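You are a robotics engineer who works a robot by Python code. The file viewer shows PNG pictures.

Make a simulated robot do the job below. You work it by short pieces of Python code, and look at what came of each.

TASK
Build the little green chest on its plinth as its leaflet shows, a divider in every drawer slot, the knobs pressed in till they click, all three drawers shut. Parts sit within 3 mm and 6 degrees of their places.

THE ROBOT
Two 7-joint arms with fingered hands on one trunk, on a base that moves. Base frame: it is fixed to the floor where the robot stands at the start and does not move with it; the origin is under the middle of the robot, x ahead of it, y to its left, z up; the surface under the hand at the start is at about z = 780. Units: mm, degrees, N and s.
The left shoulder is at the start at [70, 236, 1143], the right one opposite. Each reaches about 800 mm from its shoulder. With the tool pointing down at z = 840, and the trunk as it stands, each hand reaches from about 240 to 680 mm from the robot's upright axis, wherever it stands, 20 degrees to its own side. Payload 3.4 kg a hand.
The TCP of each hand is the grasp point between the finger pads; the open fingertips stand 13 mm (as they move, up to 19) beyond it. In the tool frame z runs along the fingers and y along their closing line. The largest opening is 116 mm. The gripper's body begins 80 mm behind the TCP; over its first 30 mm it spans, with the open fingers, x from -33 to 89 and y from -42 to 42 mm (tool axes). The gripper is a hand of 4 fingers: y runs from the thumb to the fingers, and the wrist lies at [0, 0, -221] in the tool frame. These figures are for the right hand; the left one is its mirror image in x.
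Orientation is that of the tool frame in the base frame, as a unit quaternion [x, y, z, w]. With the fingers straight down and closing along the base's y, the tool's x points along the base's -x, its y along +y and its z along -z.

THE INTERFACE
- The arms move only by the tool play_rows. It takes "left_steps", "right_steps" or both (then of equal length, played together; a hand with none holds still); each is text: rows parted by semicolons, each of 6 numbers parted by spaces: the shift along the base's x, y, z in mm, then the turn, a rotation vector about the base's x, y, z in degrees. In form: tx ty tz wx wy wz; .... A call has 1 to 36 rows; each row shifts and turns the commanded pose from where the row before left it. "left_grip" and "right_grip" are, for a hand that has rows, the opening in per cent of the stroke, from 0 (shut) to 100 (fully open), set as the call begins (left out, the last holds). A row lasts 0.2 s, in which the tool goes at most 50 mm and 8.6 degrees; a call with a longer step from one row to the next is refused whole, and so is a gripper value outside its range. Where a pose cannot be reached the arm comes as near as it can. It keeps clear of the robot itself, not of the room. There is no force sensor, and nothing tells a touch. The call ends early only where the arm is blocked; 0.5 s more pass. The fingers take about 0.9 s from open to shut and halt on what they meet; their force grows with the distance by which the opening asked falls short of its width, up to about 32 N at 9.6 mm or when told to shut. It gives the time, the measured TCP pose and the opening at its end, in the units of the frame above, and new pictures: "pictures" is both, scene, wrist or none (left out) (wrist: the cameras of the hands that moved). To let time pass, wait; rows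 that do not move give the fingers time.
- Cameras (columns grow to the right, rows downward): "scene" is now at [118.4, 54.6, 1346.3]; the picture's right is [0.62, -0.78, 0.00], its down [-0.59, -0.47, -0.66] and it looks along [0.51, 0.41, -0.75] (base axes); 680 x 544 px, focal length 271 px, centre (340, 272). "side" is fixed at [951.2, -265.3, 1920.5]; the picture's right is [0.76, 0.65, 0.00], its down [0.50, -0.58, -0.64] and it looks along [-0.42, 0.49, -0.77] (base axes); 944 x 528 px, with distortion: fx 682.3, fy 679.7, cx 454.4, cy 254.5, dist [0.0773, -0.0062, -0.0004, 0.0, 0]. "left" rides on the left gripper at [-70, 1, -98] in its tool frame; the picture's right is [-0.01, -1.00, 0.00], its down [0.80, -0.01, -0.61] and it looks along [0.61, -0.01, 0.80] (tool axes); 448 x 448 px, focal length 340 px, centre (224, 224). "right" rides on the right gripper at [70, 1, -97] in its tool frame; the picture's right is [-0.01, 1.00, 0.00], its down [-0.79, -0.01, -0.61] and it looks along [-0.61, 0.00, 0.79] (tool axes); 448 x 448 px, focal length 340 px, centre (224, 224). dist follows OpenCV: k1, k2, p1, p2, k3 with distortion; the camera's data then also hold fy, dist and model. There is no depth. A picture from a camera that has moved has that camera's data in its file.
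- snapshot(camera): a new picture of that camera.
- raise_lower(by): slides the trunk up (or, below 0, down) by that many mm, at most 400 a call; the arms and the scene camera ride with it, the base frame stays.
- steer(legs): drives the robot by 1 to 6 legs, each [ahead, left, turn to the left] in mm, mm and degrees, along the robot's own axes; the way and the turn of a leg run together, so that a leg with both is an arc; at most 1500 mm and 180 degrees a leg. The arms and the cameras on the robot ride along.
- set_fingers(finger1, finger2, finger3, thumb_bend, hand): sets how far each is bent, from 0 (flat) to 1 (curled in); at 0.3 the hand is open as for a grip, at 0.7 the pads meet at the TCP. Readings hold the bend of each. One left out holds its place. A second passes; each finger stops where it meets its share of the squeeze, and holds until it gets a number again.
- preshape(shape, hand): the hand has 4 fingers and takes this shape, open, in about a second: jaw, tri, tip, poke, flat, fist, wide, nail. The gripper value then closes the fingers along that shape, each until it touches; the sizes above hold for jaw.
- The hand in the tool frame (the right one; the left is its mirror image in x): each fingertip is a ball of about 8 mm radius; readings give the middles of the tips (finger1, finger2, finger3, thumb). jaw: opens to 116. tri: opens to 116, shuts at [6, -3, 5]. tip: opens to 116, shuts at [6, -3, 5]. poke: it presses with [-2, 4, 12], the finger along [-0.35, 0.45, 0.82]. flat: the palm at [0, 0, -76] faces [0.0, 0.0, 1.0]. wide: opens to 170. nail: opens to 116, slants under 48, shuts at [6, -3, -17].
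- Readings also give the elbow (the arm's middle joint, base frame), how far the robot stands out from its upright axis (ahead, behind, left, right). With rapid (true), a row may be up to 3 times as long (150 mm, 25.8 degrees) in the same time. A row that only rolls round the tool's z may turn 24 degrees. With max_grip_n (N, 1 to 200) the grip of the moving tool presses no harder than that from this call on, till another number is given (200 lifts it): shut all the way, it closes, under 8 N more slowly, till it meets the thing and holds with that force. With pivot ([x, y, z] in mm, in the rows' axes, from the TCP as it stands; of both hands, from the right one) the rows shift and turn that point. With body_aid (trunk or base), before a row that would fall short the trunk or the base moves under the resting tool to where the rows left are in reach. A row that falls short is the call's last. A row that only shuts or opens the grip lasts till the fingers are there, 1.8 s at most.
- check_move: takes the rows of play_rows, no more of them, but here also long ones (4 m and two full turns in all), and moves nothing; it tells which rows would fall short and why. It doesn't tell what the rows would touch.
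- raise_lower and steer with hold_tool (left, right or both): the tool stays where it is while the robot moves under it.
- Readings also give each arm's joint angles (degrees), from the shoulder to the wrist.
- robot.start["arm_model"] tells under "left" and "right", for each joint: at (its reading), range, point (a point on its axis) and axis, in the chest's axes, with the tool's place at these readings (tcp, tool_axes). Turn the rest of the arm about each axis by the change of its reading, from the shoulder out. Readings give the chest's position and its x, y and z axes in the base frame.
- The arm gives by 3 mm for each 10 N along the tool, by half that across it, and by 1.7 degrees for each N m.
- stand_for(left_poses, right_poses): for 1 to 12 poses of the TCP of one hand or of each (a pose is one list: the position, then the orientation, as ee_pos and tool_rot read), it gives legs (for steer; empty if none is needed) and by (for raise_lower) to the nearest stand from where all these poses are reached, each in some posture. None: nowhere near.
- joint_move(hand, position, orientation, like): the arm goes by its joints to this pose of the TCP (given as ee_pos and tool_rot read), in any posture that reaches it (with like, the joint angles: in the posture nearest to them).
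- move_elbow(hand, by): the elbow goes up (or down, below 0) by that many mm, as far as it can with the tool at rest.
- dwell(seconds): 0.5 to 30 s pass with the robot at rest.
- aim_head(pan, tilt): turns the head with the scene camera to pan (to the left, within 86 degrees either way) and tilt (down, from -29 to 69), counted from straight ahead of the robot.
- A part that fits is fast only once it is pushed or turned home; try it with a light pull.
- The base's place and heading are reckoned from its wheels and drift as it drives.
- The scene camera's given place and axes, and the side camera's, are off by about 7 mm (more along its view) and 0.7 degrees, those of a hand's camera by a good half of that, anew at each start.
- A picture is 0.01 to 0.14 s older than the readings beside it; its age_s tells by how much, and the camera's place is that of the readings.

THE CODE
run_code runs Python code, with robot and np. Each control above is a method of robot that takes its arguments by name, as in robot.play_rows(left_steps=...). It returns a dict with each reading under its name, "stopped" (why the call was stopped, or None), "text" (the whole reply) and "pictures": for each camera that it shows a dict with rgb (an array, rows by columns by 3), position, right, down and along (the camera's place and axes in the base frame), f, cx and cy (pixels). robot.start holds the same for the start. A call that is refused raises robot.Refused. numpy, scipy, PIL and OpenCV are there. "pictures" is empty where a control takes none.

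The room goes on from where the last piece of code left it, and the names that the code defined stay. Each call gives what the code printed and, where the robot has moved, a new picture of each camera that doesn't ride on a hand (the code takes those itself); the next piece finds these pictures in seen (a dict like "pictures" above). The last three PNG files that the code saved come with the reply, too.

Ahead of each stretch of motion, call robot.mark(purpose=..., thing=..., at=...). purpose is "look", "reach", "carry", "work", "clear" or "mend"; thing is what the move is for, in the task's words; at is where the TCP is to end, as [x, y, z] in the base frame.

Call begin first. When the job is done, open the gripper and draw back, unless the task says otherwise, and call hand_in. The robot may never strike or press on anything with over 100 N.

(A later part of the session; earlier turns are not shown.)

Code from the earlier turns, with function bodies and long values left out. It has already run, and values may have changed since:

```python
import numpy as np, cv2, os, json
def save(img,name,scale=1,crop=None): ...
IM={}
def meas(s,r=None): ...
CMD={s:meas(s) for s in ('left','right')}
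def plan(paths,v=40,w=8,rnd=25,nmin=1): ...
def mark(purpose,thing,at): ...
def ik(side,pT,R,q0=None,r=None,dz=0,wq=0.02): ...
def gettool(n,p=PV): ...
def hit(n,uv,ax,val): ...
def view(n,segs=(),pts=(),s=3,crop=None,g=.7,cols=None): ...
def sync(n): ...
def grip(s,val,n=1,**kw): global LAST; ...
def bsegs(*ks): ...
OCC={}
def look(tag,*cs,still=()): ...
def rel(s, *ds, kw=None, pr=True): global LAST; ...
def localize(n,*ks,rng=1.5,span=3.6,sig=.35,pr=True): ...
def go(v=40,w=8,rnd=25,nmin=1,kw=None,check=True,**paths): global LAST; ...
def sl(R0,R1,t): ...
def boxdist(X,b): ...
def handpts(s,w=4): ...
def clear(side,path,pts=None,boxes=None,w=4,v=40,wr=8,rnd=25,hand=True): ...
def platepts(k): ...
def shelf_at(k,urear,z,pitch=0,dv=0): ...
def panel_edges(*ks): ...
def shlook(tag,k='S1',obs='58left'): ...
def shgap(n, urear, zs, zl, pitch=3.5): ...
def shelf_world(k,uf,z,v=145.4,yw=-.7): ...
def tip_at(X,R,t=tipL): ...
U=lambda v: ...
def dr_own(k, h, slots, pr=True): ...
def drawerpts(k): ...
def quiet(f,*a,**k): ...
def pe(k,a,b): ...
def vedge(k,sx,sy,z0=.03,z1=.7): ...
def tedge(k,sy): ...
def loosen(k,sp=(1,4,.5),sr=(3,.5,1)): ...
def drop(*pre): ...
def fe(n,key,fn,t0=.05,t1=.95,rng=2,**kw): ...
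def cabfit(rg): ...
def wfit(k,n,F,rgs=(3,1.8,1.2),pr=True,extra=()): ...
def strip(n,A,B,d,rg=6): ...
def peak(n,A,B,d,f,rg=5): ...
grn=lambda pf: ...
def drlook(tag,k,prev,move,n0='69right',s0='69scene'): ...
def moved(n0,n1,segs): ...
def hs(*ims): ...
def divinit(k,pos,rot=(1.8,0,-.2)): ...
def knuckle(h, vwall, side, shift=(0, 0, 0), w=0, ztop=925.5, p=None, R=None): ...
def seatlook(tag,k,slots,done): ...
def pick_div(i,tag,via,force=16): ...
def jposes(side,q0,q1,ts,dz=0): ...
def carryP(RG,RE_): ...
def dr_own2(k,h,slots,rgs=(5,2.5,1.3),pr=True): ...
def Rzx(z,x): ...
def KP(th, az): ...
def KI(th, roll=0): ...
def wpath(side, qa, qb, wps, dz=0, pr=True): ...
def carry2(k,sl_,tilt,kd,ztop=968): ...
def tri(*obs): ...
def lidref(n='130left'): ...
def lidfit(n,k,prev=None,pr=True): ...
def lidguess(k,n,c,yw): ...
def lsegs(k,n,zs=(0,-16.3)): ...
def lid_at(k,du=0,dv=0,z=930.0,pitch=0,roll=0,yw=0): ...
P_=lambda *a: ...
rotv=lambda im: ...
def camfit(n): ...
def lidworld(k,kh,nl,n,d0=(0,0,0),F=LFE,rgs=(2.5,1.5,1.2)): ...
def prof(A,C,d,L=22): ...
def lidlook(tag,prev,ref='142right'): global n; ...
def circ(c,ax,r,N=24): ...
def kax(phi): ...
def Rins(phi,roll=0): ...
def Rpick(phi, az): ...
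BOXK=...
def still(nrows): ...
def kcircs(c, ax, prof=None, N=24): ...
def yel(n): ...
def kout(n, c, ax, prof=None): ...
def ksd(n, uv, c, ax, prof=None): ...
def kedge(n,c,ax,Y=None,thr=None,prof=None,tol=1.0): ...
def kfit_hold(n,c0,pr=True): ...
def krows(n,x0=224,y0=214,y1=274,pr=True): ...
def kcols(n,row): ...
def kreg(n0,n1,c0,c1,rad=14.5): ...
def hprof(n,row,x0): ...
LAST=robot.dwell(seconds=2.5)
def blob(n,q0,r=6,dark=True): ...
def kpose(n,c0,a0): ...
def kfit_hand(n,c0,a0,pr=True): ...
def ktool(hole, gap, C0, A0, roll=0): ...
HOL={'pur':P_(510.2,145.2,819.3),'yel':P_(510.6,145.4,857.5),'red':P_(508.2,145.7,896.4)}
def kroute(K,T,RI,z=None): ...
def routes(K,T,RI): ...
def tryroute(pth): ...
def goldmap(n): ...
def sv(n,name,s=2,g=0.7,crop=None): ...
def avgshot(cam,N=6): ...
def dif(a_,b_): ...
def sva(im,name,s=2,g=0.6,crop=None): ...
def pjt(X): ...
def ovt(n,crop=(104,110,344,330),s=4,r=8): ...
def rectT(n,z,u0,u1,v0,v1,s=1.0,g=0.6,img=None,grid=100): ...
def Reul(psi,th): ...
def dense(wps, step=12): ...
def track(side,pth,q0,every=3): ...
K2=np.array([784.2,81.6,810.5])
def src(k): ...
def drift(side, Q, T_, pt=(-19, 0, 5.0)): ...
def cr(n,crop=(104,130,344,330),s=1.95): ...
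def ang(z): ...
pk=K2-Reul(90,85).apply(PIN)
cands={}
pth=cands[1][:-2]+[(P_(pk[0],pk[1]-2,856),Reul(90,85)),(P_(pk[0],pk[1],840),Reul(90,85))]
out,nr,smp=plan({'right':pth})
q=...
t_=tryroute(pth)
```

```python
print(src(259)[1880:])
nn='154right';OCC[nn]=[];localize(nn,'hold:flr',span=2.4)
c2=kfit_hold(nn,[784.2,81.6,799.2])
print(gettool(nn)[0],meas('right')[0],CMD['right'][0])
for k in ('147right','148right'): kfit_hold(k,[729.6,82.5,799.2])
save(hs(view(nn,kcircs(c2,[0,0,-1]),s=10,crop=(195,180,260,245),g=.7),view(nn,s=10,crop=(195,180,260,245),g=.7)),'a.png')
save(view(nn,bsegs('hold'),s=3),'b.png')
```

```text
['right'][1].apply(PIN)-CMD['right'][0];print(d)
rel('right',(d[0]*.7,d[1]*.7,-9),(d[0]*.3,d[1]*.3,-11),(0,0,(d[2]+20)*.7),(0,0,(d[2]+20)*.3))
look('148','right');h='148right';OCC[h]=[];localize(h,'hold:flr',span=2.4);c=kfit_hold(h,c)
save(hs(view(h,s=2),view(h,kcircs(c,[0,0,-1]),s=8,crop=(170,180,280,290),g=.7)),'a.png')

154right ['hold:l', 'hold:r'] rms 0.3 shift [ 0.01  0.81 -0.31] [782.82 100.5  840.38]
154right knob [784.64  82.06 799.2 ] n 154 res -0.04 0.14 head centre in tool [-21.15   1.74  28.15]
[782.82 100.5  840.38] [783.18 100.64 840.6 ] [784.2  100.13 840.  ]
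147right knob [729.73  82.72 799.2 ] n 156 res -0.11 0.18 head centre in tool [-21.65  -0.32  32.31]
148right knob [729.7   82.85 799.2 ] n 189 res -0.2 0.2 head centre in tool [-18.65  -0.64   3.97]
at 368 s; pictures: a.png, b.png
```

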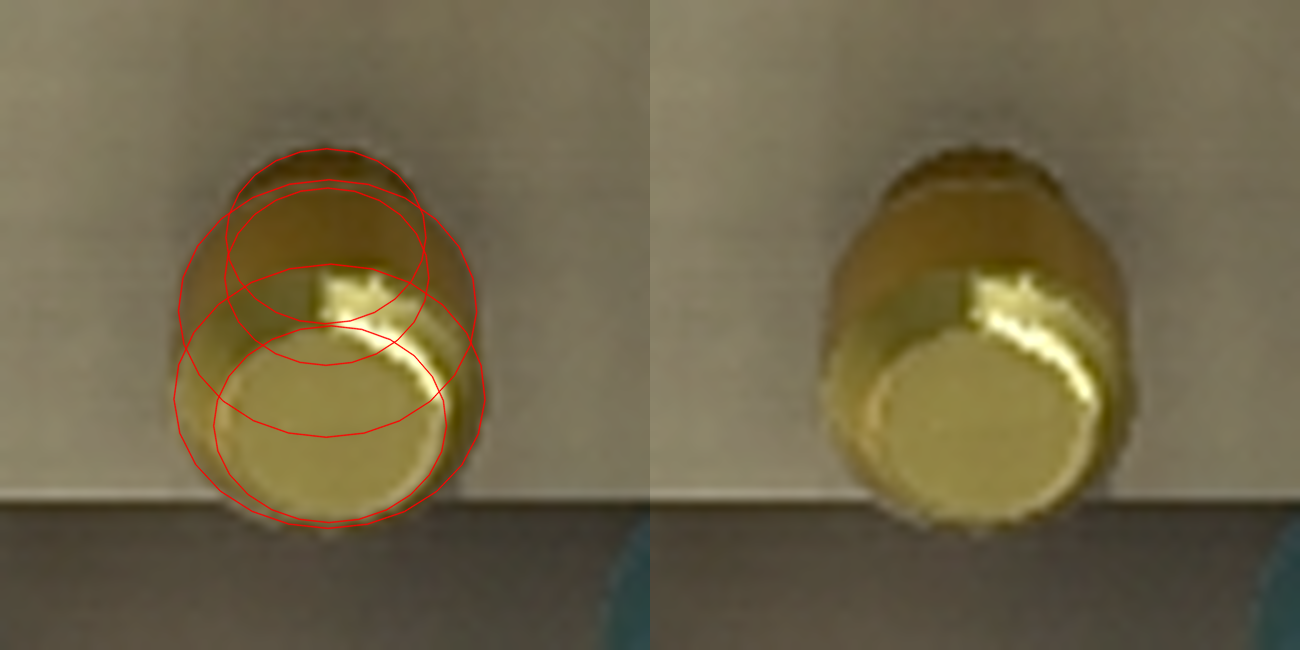

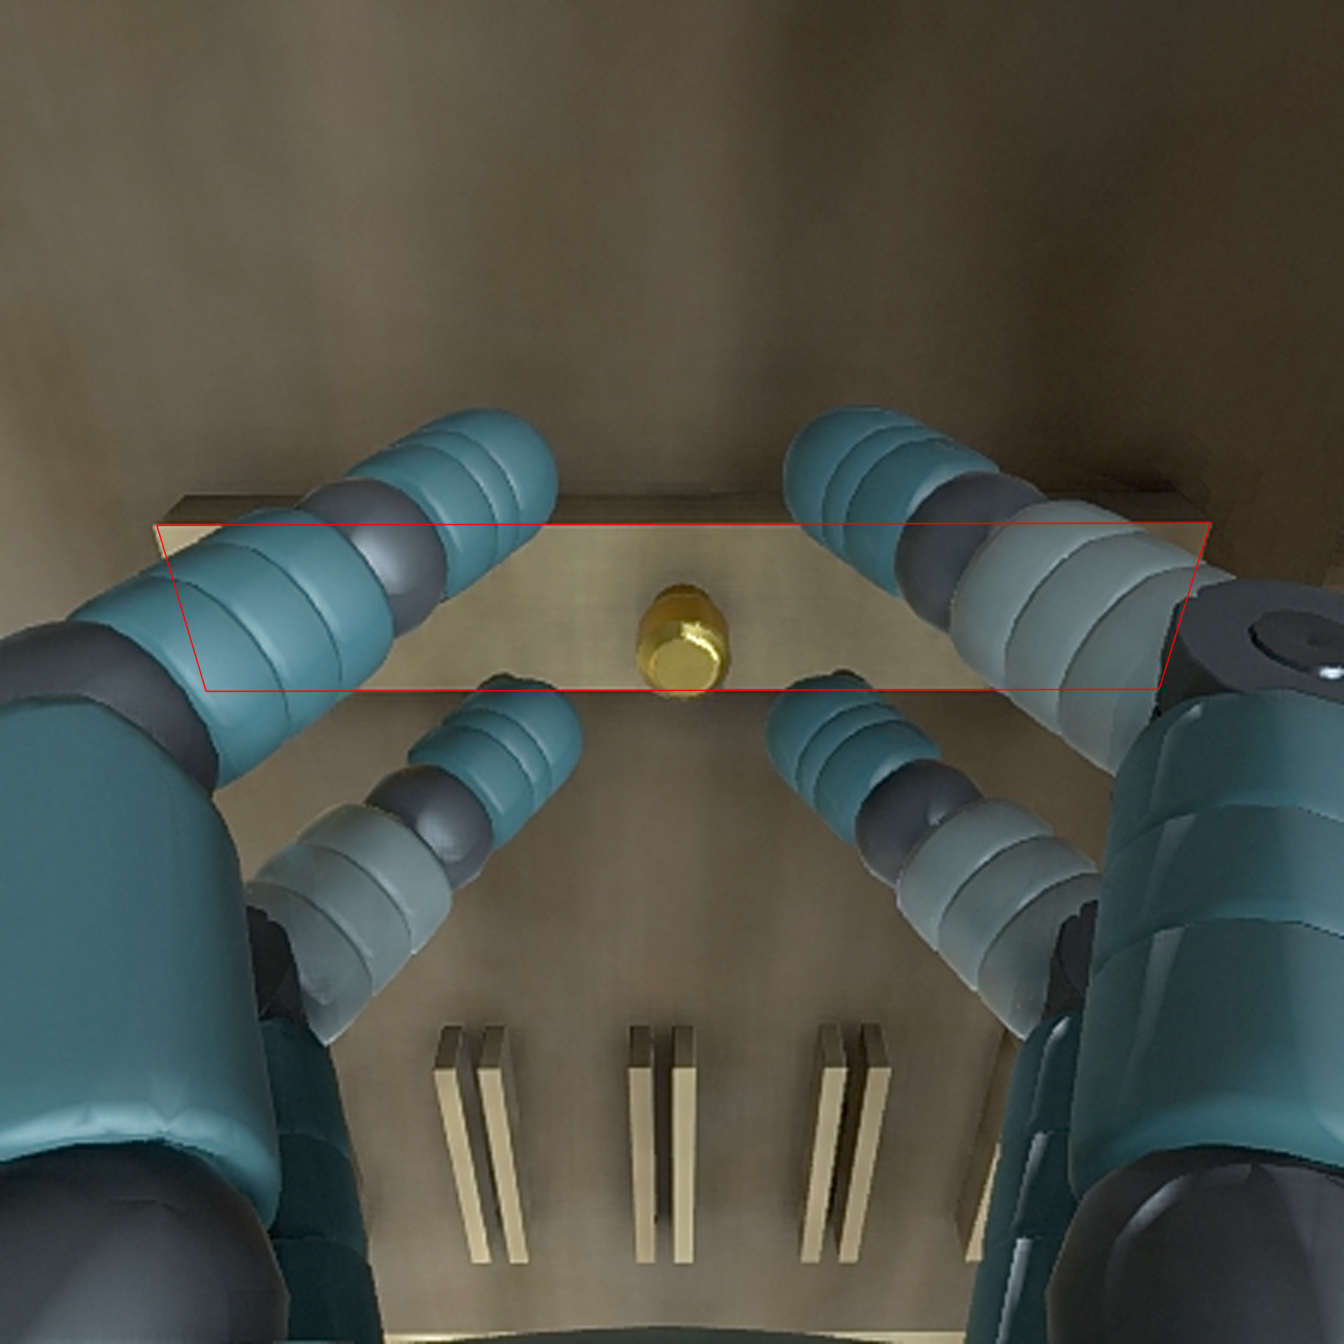

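```python
sync(nn);d=c2+[0,0,11.2]-CMD['right'][1].apply([-18.6,0.2,4.8])-CMD['right'][0];print(d)
rel('right',(d[0]*.7,d[1]*.7,-9),(d[0]*.3,d[1]*.3,-9),(0,0,(d[2]+18)*.7),(0,0,(d[2]+18)*.3))
look('155','right');nn='155right';OCC[nn]=[];localize(nn,'hold:flr',span=2.4);c2=kfit_hold(nn,c2)
print(LAST['right_fingertips'])
save(hs(view(nn,s=2),view(nn,kcircs(c2,[0,0,-1]),s=8,crop=(170,180,280,290),g=.7)),'a.png')
```

```text
[  1.63  -0.37 -23.48]
right [785.  100.7 817.1] err [0.5 0.6 0.2] rot [-0.1  0.1  0.2] w 23.1 q [  90   22 -115   68  103  -63   49] 
155right ['hold:l', 'hold:r'] rms 0.29 shift [ 0.01  0.71 -0.26] [784.17 100.77 816.09]
155right knob [783.64  82.25 799.2 ] n 183 res -0.19 0.19 head centre in tool [-18.96  -0.49   3.95]
[[18.9, 20.3, 5.9], [-19.0, 19.6, 5.7], [-18.5, -20.1, 5.1], [19.2, -20.0, 5.0]]
at 371 s; pictures: scene, side, a.png
```

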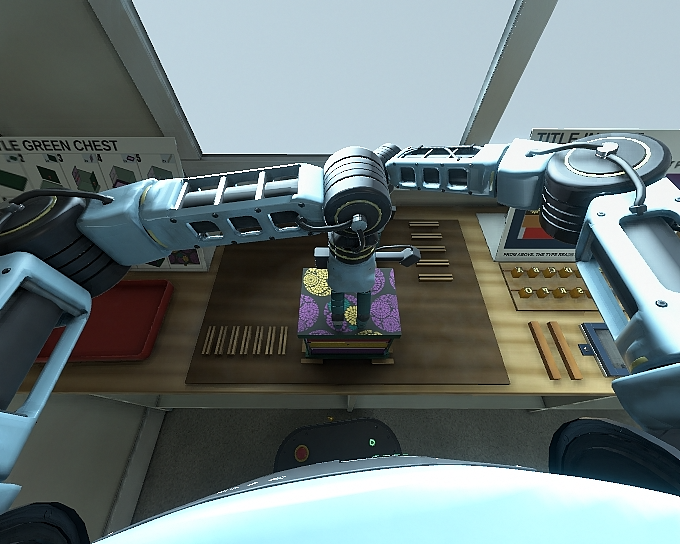

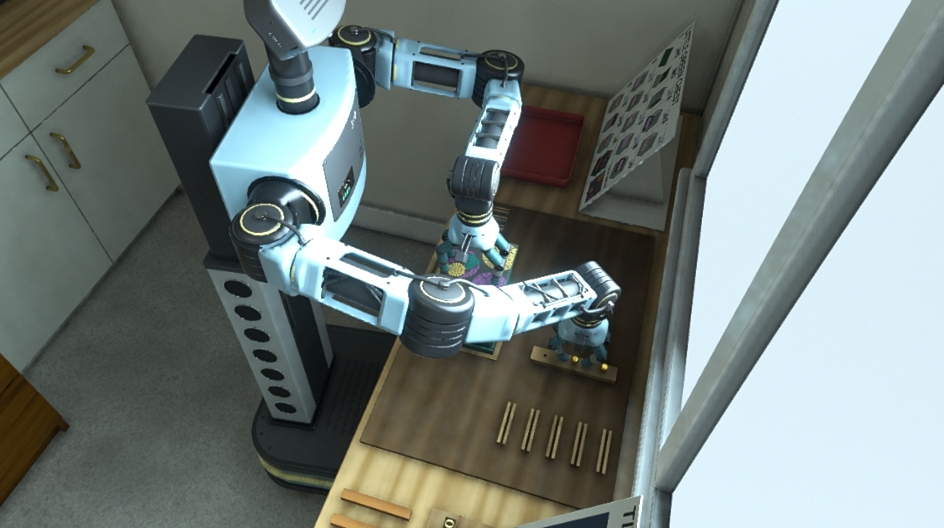

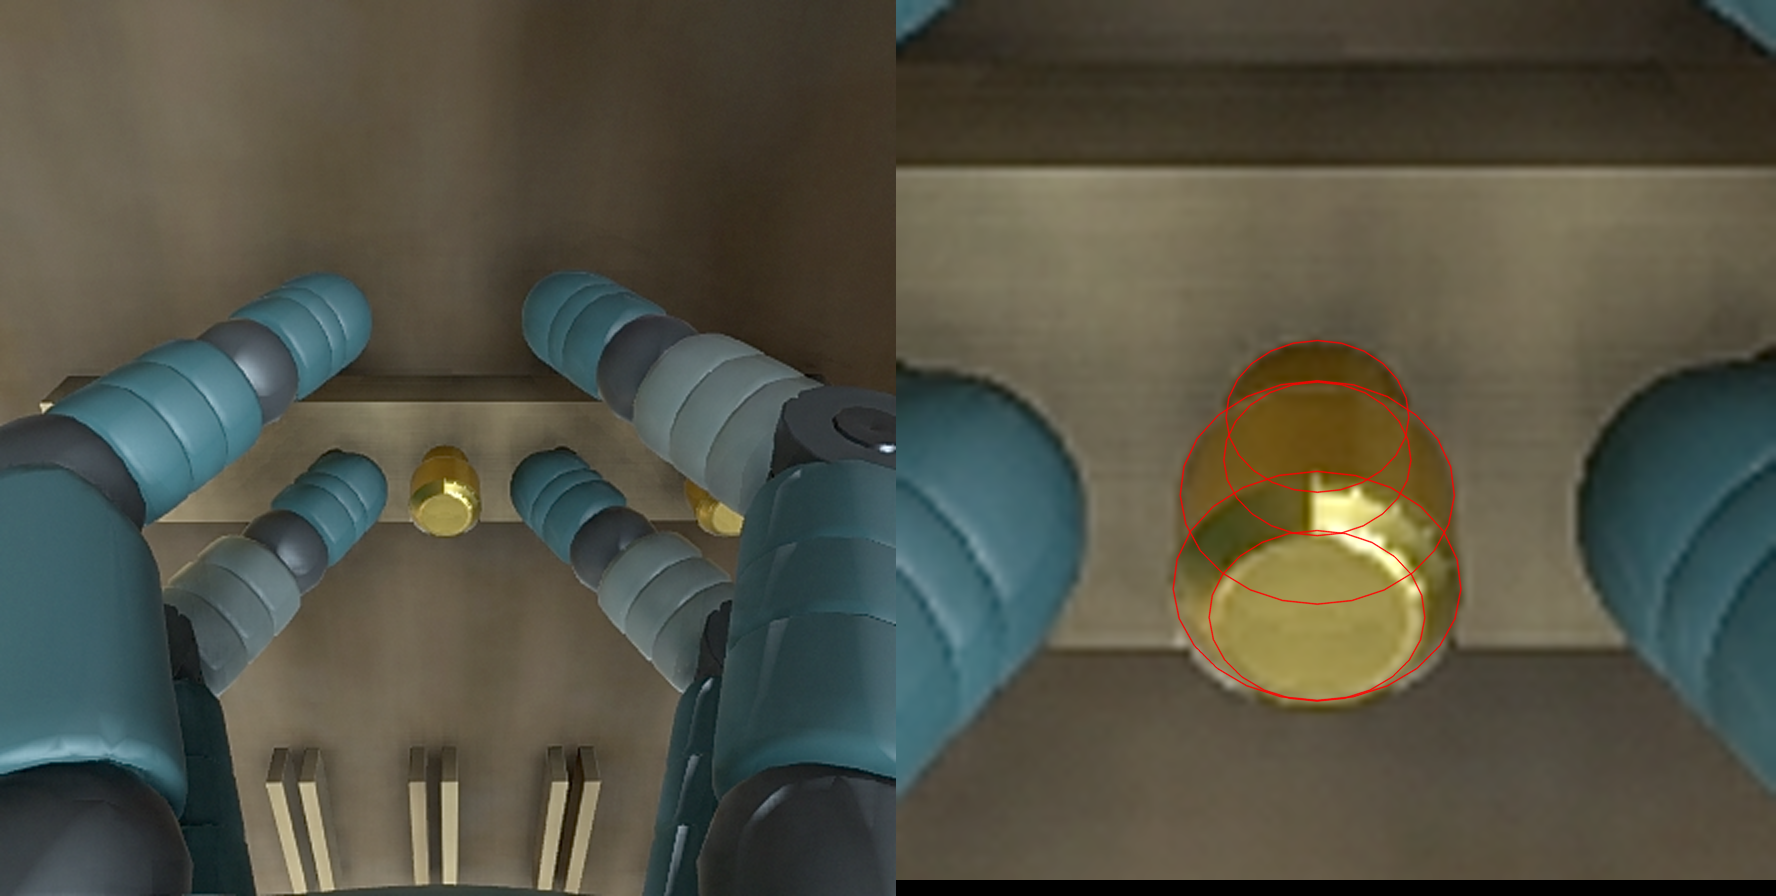

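```python
grip('right',0,max_grip_n=7);print(LAST['right_bend'],LAST['right_fingertips'])
look('156','right')
kreg('155right','156right',np.array([222.3,255.5]),np.array([223.3,256]))
krows('155right',222.4);krows('156right',223.6)
save(hs(view('155right',s=8,crop=(170,170,280,290),g=.7),view('156right',s=8,crop=(170,170,280,290),g=.7)),'a.png')
```

```text
right [784.9 100.8 816.9] err [ 0.4  0.6 -0. ] rot [-0.1 -0.   0.2] w 3.3 q [  90   22 -115   68  103  -63   49] 
[[18.8, 5.7, 4.3], [-19.6, 11.9, 3.3], [-19.2, -13.6, 3.4], [19.2, -6.2, 3.9]]
[0.71, 0.68, 0.66, 0.72] [[18.8, 5.7, 4.3], [-19.6, 11.9, 3.3], [-19.2, -13.6, 3.4], [19.2, -6.2, 3.9]]
156right shift [-0.41  0.63] scale % -0.93 0.18
155right Y [(222.6, 2.3), (227.3, -1.2), (228.7, 1.3), (237.3, 0.4), (238.9, -1.0), (240.8, -0.9), (246.4, 1.1), (247.8, -0.5), (266.0, -0.8), (267.4, 1.2), (268.7, -2.2)]
   L [(217.5, -0.5), (222.4, -3.7), (224.4, 0.7), (227.3, 2.9), (228.7, -1.6), (230.2, 0.7), (239.0, 3.0), (240.9, 3.9), (242.9, -0.5), (244.2, 0.4), (246.3, -3.7), (247.9, 0.7), (251.4, 0.4), (255.5, -0.4), (265.7, 0.5), (267.4, -7.2), (268.9, 2.0)]
156right Y [(223.3, 2.3), (226.5, 0.5), (228.2, -1.2), (229.7, 1.3), (241.6, -2.1), (245.2, -0.7), (247.3, 1.7), (267.4, -1.0), (269.5, -0.5)]
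   L [(221.2, 0.5), (223.1, -3.8), (224.9, 1.1), (226.5, -0.6), (228.3, 2.9), (229.7, -1.8), (231.2, 0.7), (241.6, 7.2), (243.9, -0.5), (245.2, 0.7), (247.2, -5.2), (249.0, 0.5), (259.5, -0.7), (268.8, -3.6), (271.2, 0.5)]
at 377 s; pictures: scene, side, a.png
```

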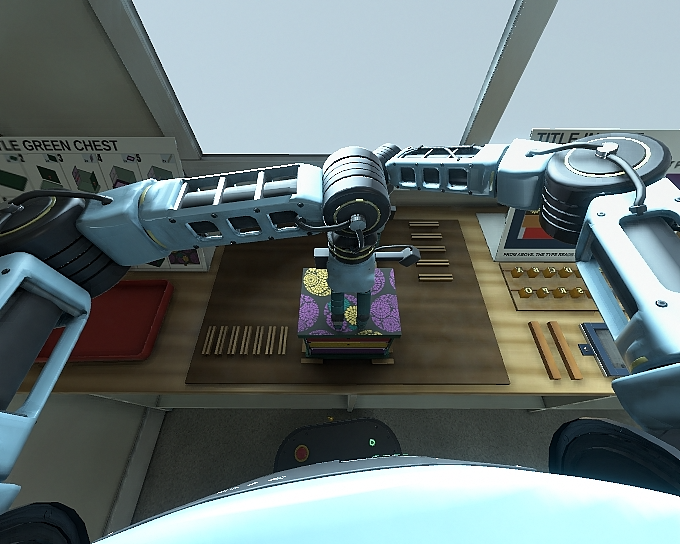

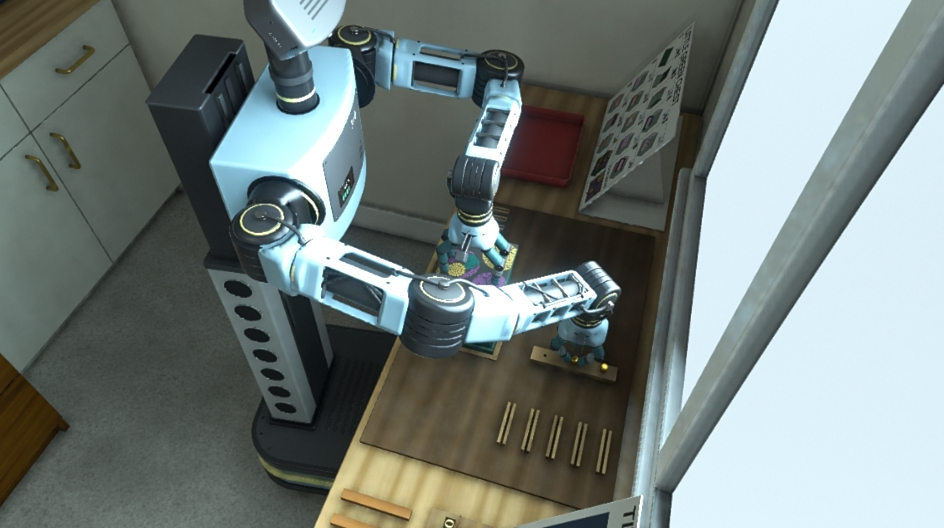

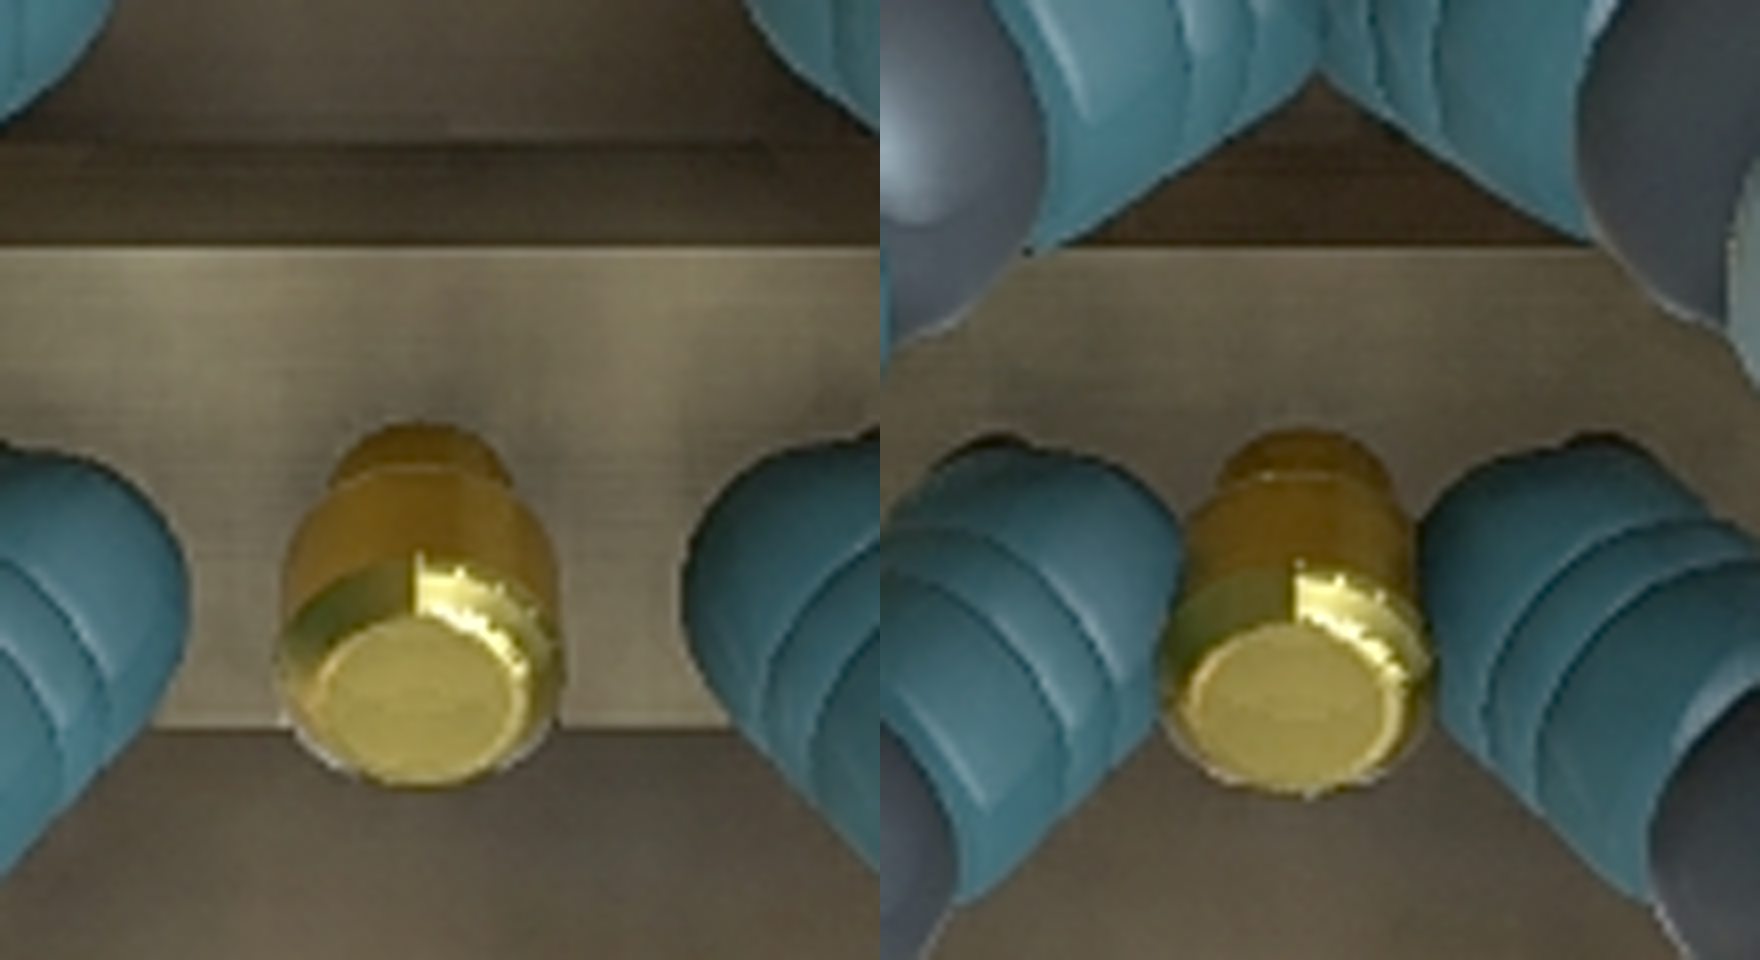

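```python
mark('carry','knob',[494,145.5,838])
rel('right',(0,0,5),(0,0,8),(0,0,8))
look('157','right');print(LAST['right_fingertips'])
kreg('156right','157right',np.array([223.,256.6]),np.array([223.,256.6]));krows('157right',223.6)
def pw(u,v,z,ps,th): R_=Reul(ps,th); return (P_(u,v,z)-R_.apply([-19,0,5]),R_)
def kway(K,T,RI,var=0):
    dz=T[2]-838.8
    A_=[[(50,45),(54,32),(55,14),(30,2)],[(54,45),(58,32),(58,15),(32,3)],[(50,42),(52,28),(52,12),(28,1)],[(56,48),(62,34),(62,18),(36,4)]][var]
    return [pw(K[0]-8,62,838,82,79),pw((K[0]+690)/2+10,25,838,66,66),pw(690,-25,835+.2*dz,*A_[0]),pw(600,-28,828+.5*dz,*A_[1]),pw(503,2,824+.8*dz,*A_[2]),pw(473,78,822+dz,*A_[3]),pw(473,128,820+dz,6,-4),(T,RI)]
C2=np.array([-20.3,0,15.0]);A2=np.array([-.085,0,1]);A2/=np.linalg.norm(A2)
T2,RI2=ktool(HOL['pur'],9,C2,A2);print(T2)
for var in range(4):
    p_=kway(K2,T2,RI2,var); print(var,tryroute(p_))
clear('right',kway(K2,T2,RI2,0),pts=np.array([C2+A2*7.8]),w=8,boxes=BOXK)
save(hs(view('156right',s=8,crop=(170,170,280,290),g=.7),view('157right',s=8,crop=(170,170,280,290),g=.7)),'a.png')
```

```text
right [786.2 101.9 836.6] err [ 1.8  1.8 -1.3] rot [0.  0.  0.2] w 3.5 q [  92   23 -114   70  103  -65   50] 
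[[18.8, 5.7, 4.3], [-19.6, 11.9, 3.3], [-19.0, -13.3, 5.0], [19.2, -6.2, 3.9]]
157right shift [0.01 0.01] scale % 0.83 0.1
157right Y [(219.5, 2.3), (222.3, -1.1), (223.8, 0.9), (228.2, -0.9), (229.6, 0.8), (238.2, 0.8), (239.7, -0.8), (241.6, -2.1), (245.2, -0.6), (247.3, 2.0), (249.1, -0.4), (267.5, -1.0)]
   L [(214.7, -0.7), (219.4, -3.6), (222.3, 1.4), (223.7, -1.4), (228.3, 1.2), (229.6, -1.6), (238.1, -0.7), (239.8, 3.8), (241.5, 7.3), (247.3, -5.5), (249.1, 0.5), (250.5, -0.4), (259.5, -0.6), (268.8, -3.2)]
[476.74 145.63 838.26]
0 (22, 'every row is in reach | -45: every row is in reach | +45: every row is in reach')
1 (22, "right hand would fall short: row 16, 17, 18, 19, 20, 21, 22 (row 16: the arm would meet the robot's body; short by 22.0 mm and 8.0 degrees; another posture of the arm reaches the last pose; with body_aid the robot looks for a place from which the rows are in reach)")
2 (21, 'every row is in reach | -45: every row is in reach | +45: every row is in reach')
3 (22, "right hand would fall short: row 15, 16, 17, 18, 19, 20, 21, 22 (row 15: the arm would meet the robot's body; short by 4.0 mm and 1.0 degrees; another posture of the arm reaches the last pose; with body_aid the robot looks for a place from which the rows are in reach)")
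22 rows {'cab': [(1, 22.0), (6, 16.2)], 'mat': [(26, 0.0), (19, 22.0)], 'hold': [(0, 0.0), (7, 0.0)], 'racks': [(21, 8.5), (26, 8.5)], 'stopR': [(23, 15.5), (19, 16.7)], 'stopL': [(49, 22.0), (27, 22.0)]}
at 379 s; pictures: scene, side, a.png
```

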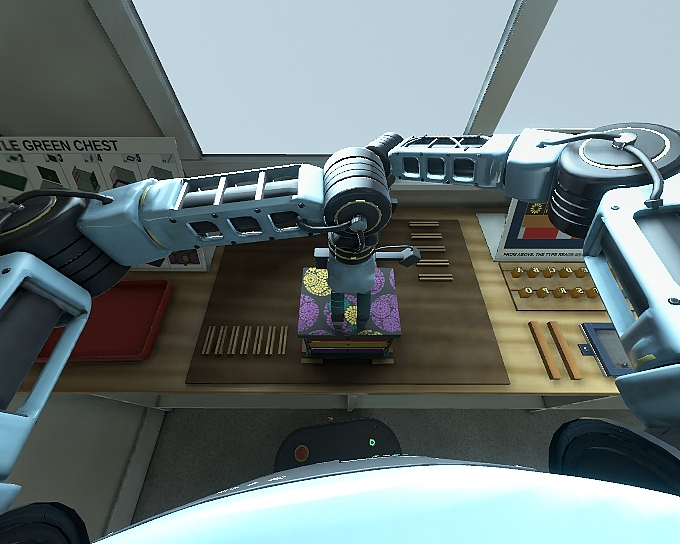

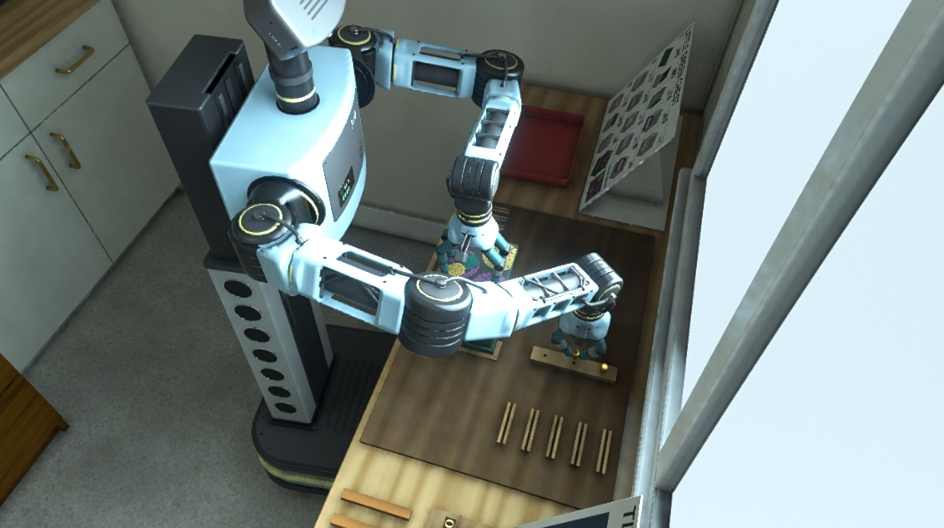

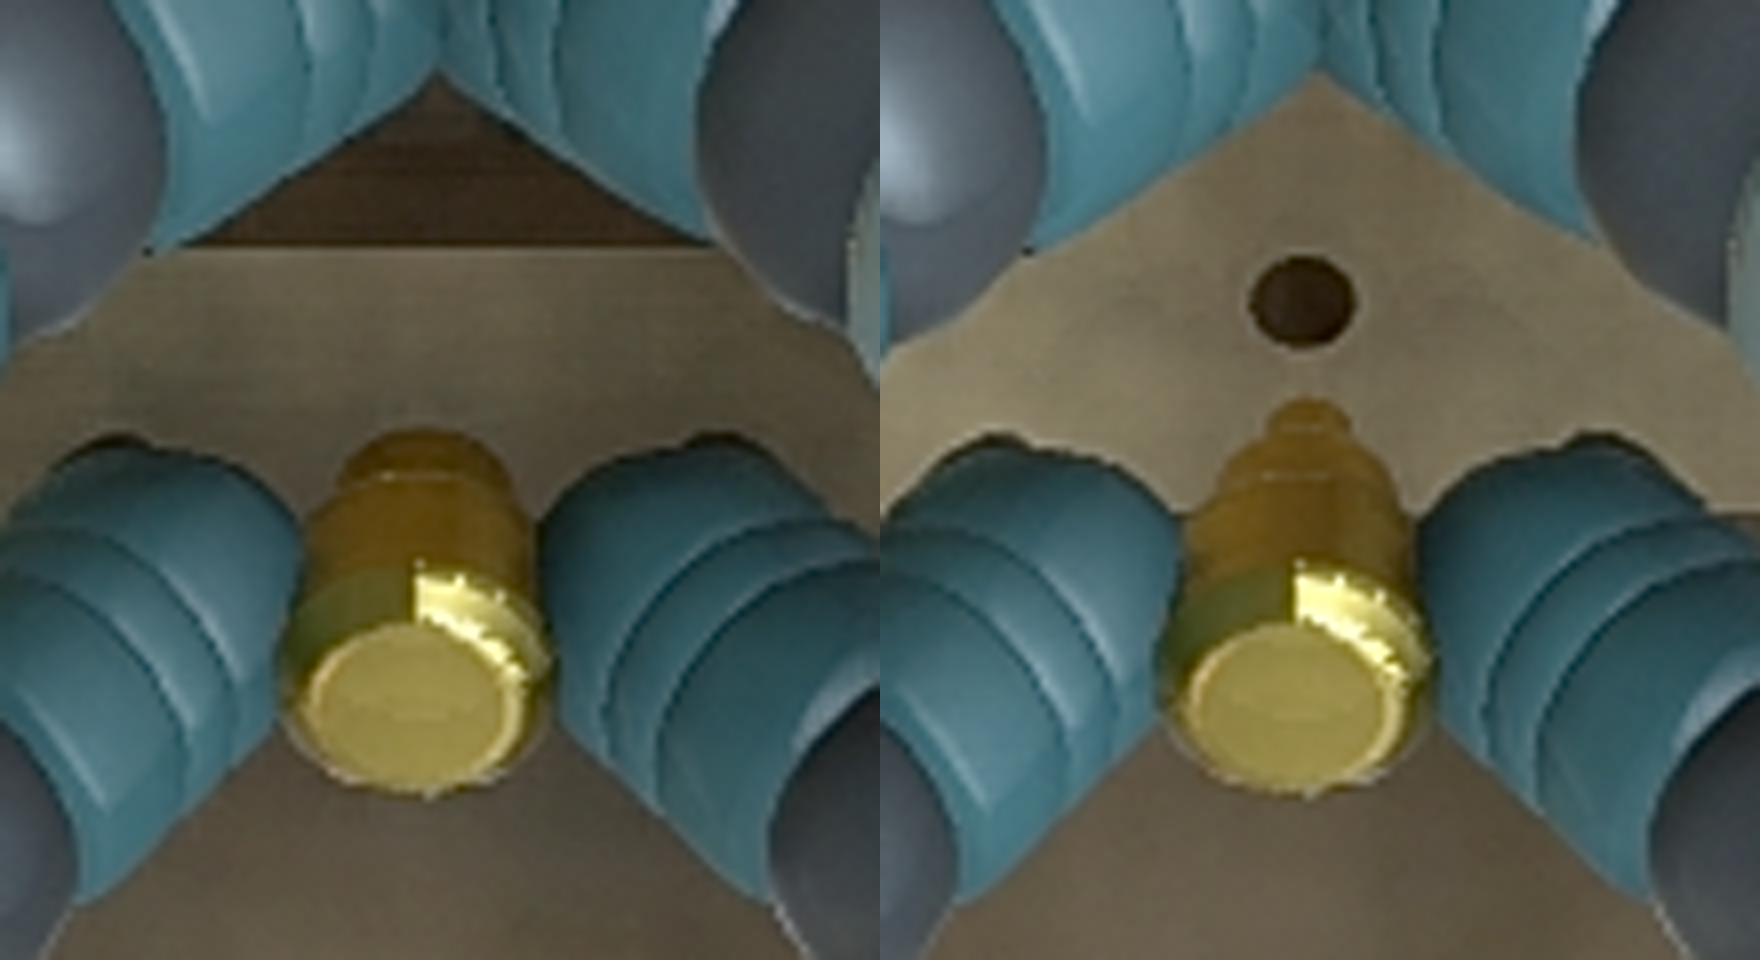

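```python
KW=kway(K2,T2,RI2,2)
def stagecheck(pa,pb,va=24,wa=4.5):
    o1,n1,_=plan({'right':pa},va,wa); keep=CMD['right']; CMD['right']=pa[-1]
    try: o2,n2,_=plan({'right':pb},45,8.4) if pb else ({'right_steps':''},0,0)
    finally: CMD['right']=keep
    t=robot.check_move(right_steps=o1['right_steps']+('; '+o2['right_steps'] if pb else ''))['text'].split('\n')[0]
    print(n1,n2,t[:260]); return t.startswith('every')
assert stagecheck(KW[:3],KW[3:])
go(right=KW[:3],v=24,w=4.5)
look('158','right');print(LAST['right_fingertips'])
kreg('157right','158right',np.array([223.,256.6]),np.array([223.,256.6]));krows('158right',223.6)
save(hs(view('157right',s=8,crop=(170,170,280,290),g=.7),view('158right',s=8,crop=(170,170,280,290),g=.7)),'a.png')
```

```text
15 13 every row is in reach
right [695.4 -19.3 852.6] err [-0.3 -1.2  0.2] rot [-0.2  0.2  0.1] w 3.5 q [  88   83 -121  122   69  -15   92] 
[[18.8, 5.7, 4.3], [-19.6, 11.9, 3.3], [-18.6, -12.9, 5.4], [19.2, -6.2, 3.9]]
158right shift [ 1.   -3.83] scale % -23.9 0.71
158right Y [(219.7, 0.9), (223.5, 0.7), (229.3, 0.4), (238.2, 1.0), (240.3, -2.8), (243.5, 1.3), (246.6, 1.5), (248.4, -0.9), (268.6, -1.6)]
   L [(219.2, -0.4), (220.6, 0.8), (222.1, 0.5), (223.5, -2.1), (225.0, 0.9), (229.2, -1.4), (230.6, 0.9), (231.8, -0.4), (238.1, -1.1), (240.3, 8.0), (242.0, -2.4), (243.4, -2.5), (245.1, 0.6), (246.6, -3.8), (248.5, 2.2), (267.3, -1.5), (268.4, 0.5), (269.8, -4.0), (272.0, 0.5)]
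at 383 s; pictures: scene, side, a.png
```

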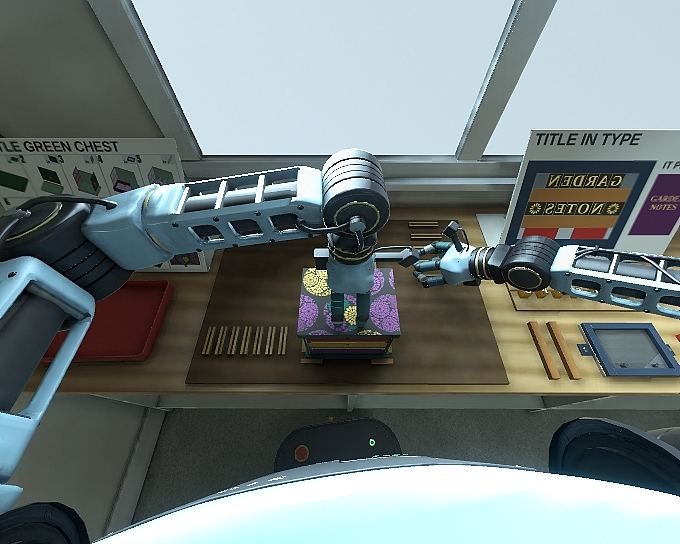

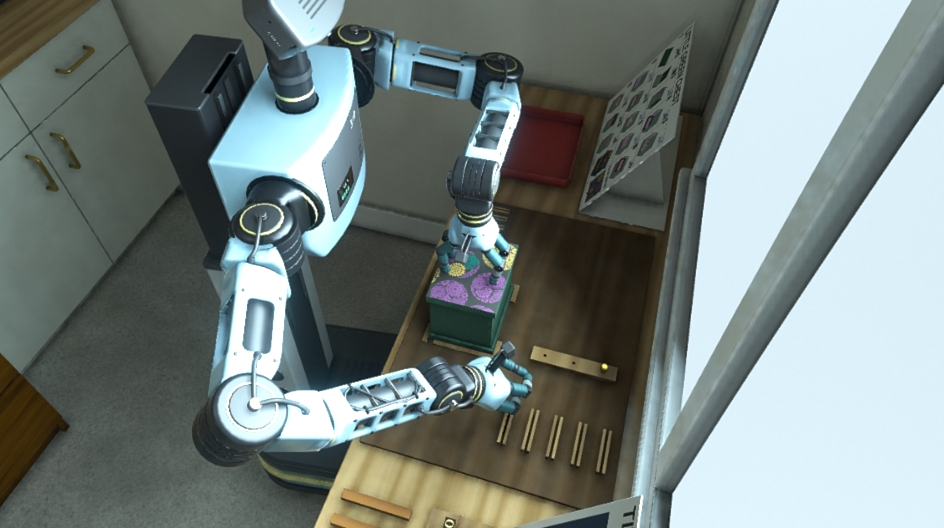

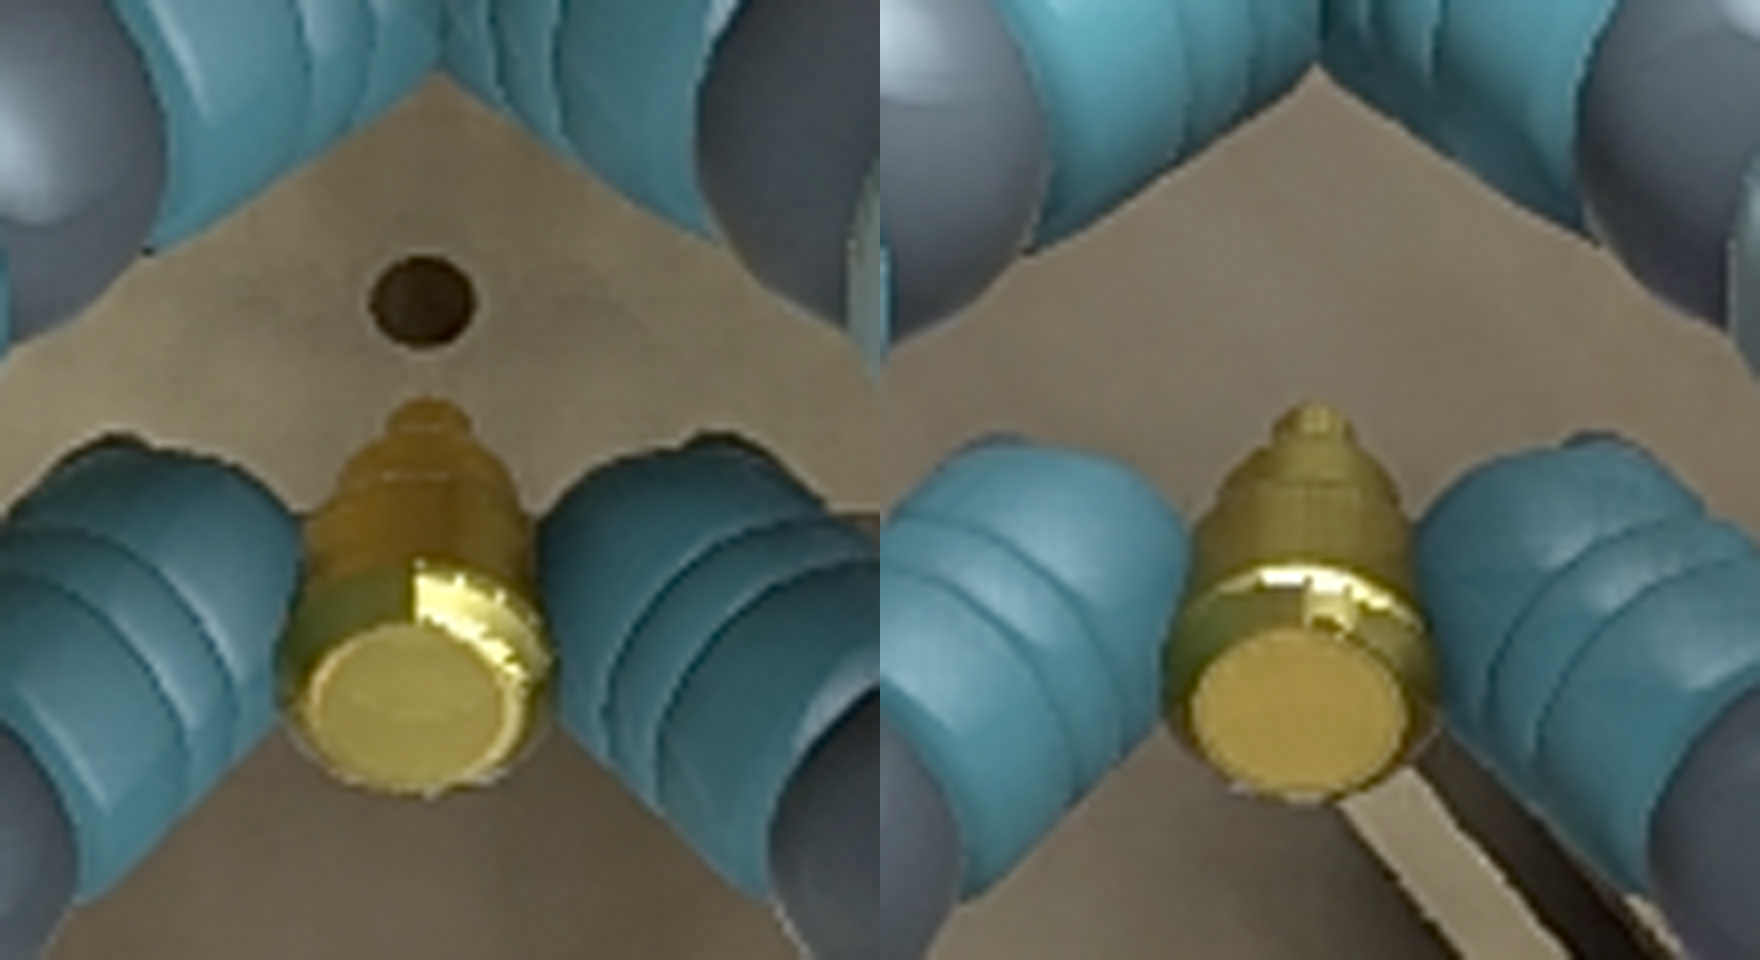

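```python
def ksil(n,pr=True):
    # silhouette rows: pin tip, lower edge, and centre column
    im=IM[n]['rgb'].astype(np.float32); Y=yel(n)
    return None
LAST=robot.dwell(seconds=2);look('159','right');print(LAST['right_fingertips'])
kreg('158right','159right',np.array([223.,256.6]),np.array([223.,256.6]));krows('159right',223.6)
for k in ('157right','158right'):
    try: kfit_hand(k,[-20.3,0,15.0],A2)
    except Exception as e: print(e)
save(hs(view('158right',s=8,crop=(170,170,280,290),g=.7),view('159right',s=8,crop=(170,170,280,290),g=.7)),'a.png')
```

```text
[[18.8, 5.7, 4.3], [-19.6, 11.9, 3.3], [-18.6, -12.9, 5.4], [19.2, -6.2, 3.9]]
159right shift [-0.01  0.  ] scale % 0.04 0.03
159right Y [(219.7, 0.9), (223.5, 0.7), (229.3, 0.5), (238.3, 1.0), (240.3, -2.8), (243.5, 1.3), (246.6, 1.5), (248.4, -1.0), (268.5, -1.5), (270.7, -0.4)]
   L [(219.2, -0.5), (220.7, 0.7), (222.1, 0.5), (223.5, -2.1), (225.0, 0.9), (229.2, -1.4), (230.6, 0.7), (238.1, -1.2), (240.3, 8.0), (242.0, -2.3), (243.4, -2.5), (245.1, 0.6), (246.6, -3.8), (248.6, 2.2), (267.3, -1.5), (268.4, 0.5), (269.8, -4.2), (272.0, 0.6)]
157right shoulder in tool [-20.29  -0.41  15.  ] 104 0.29
158right shoulder in tool [-20.99  -0.05  15.  ] 99 0.18
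at 385 s; pictures: scene, side, a.png
```

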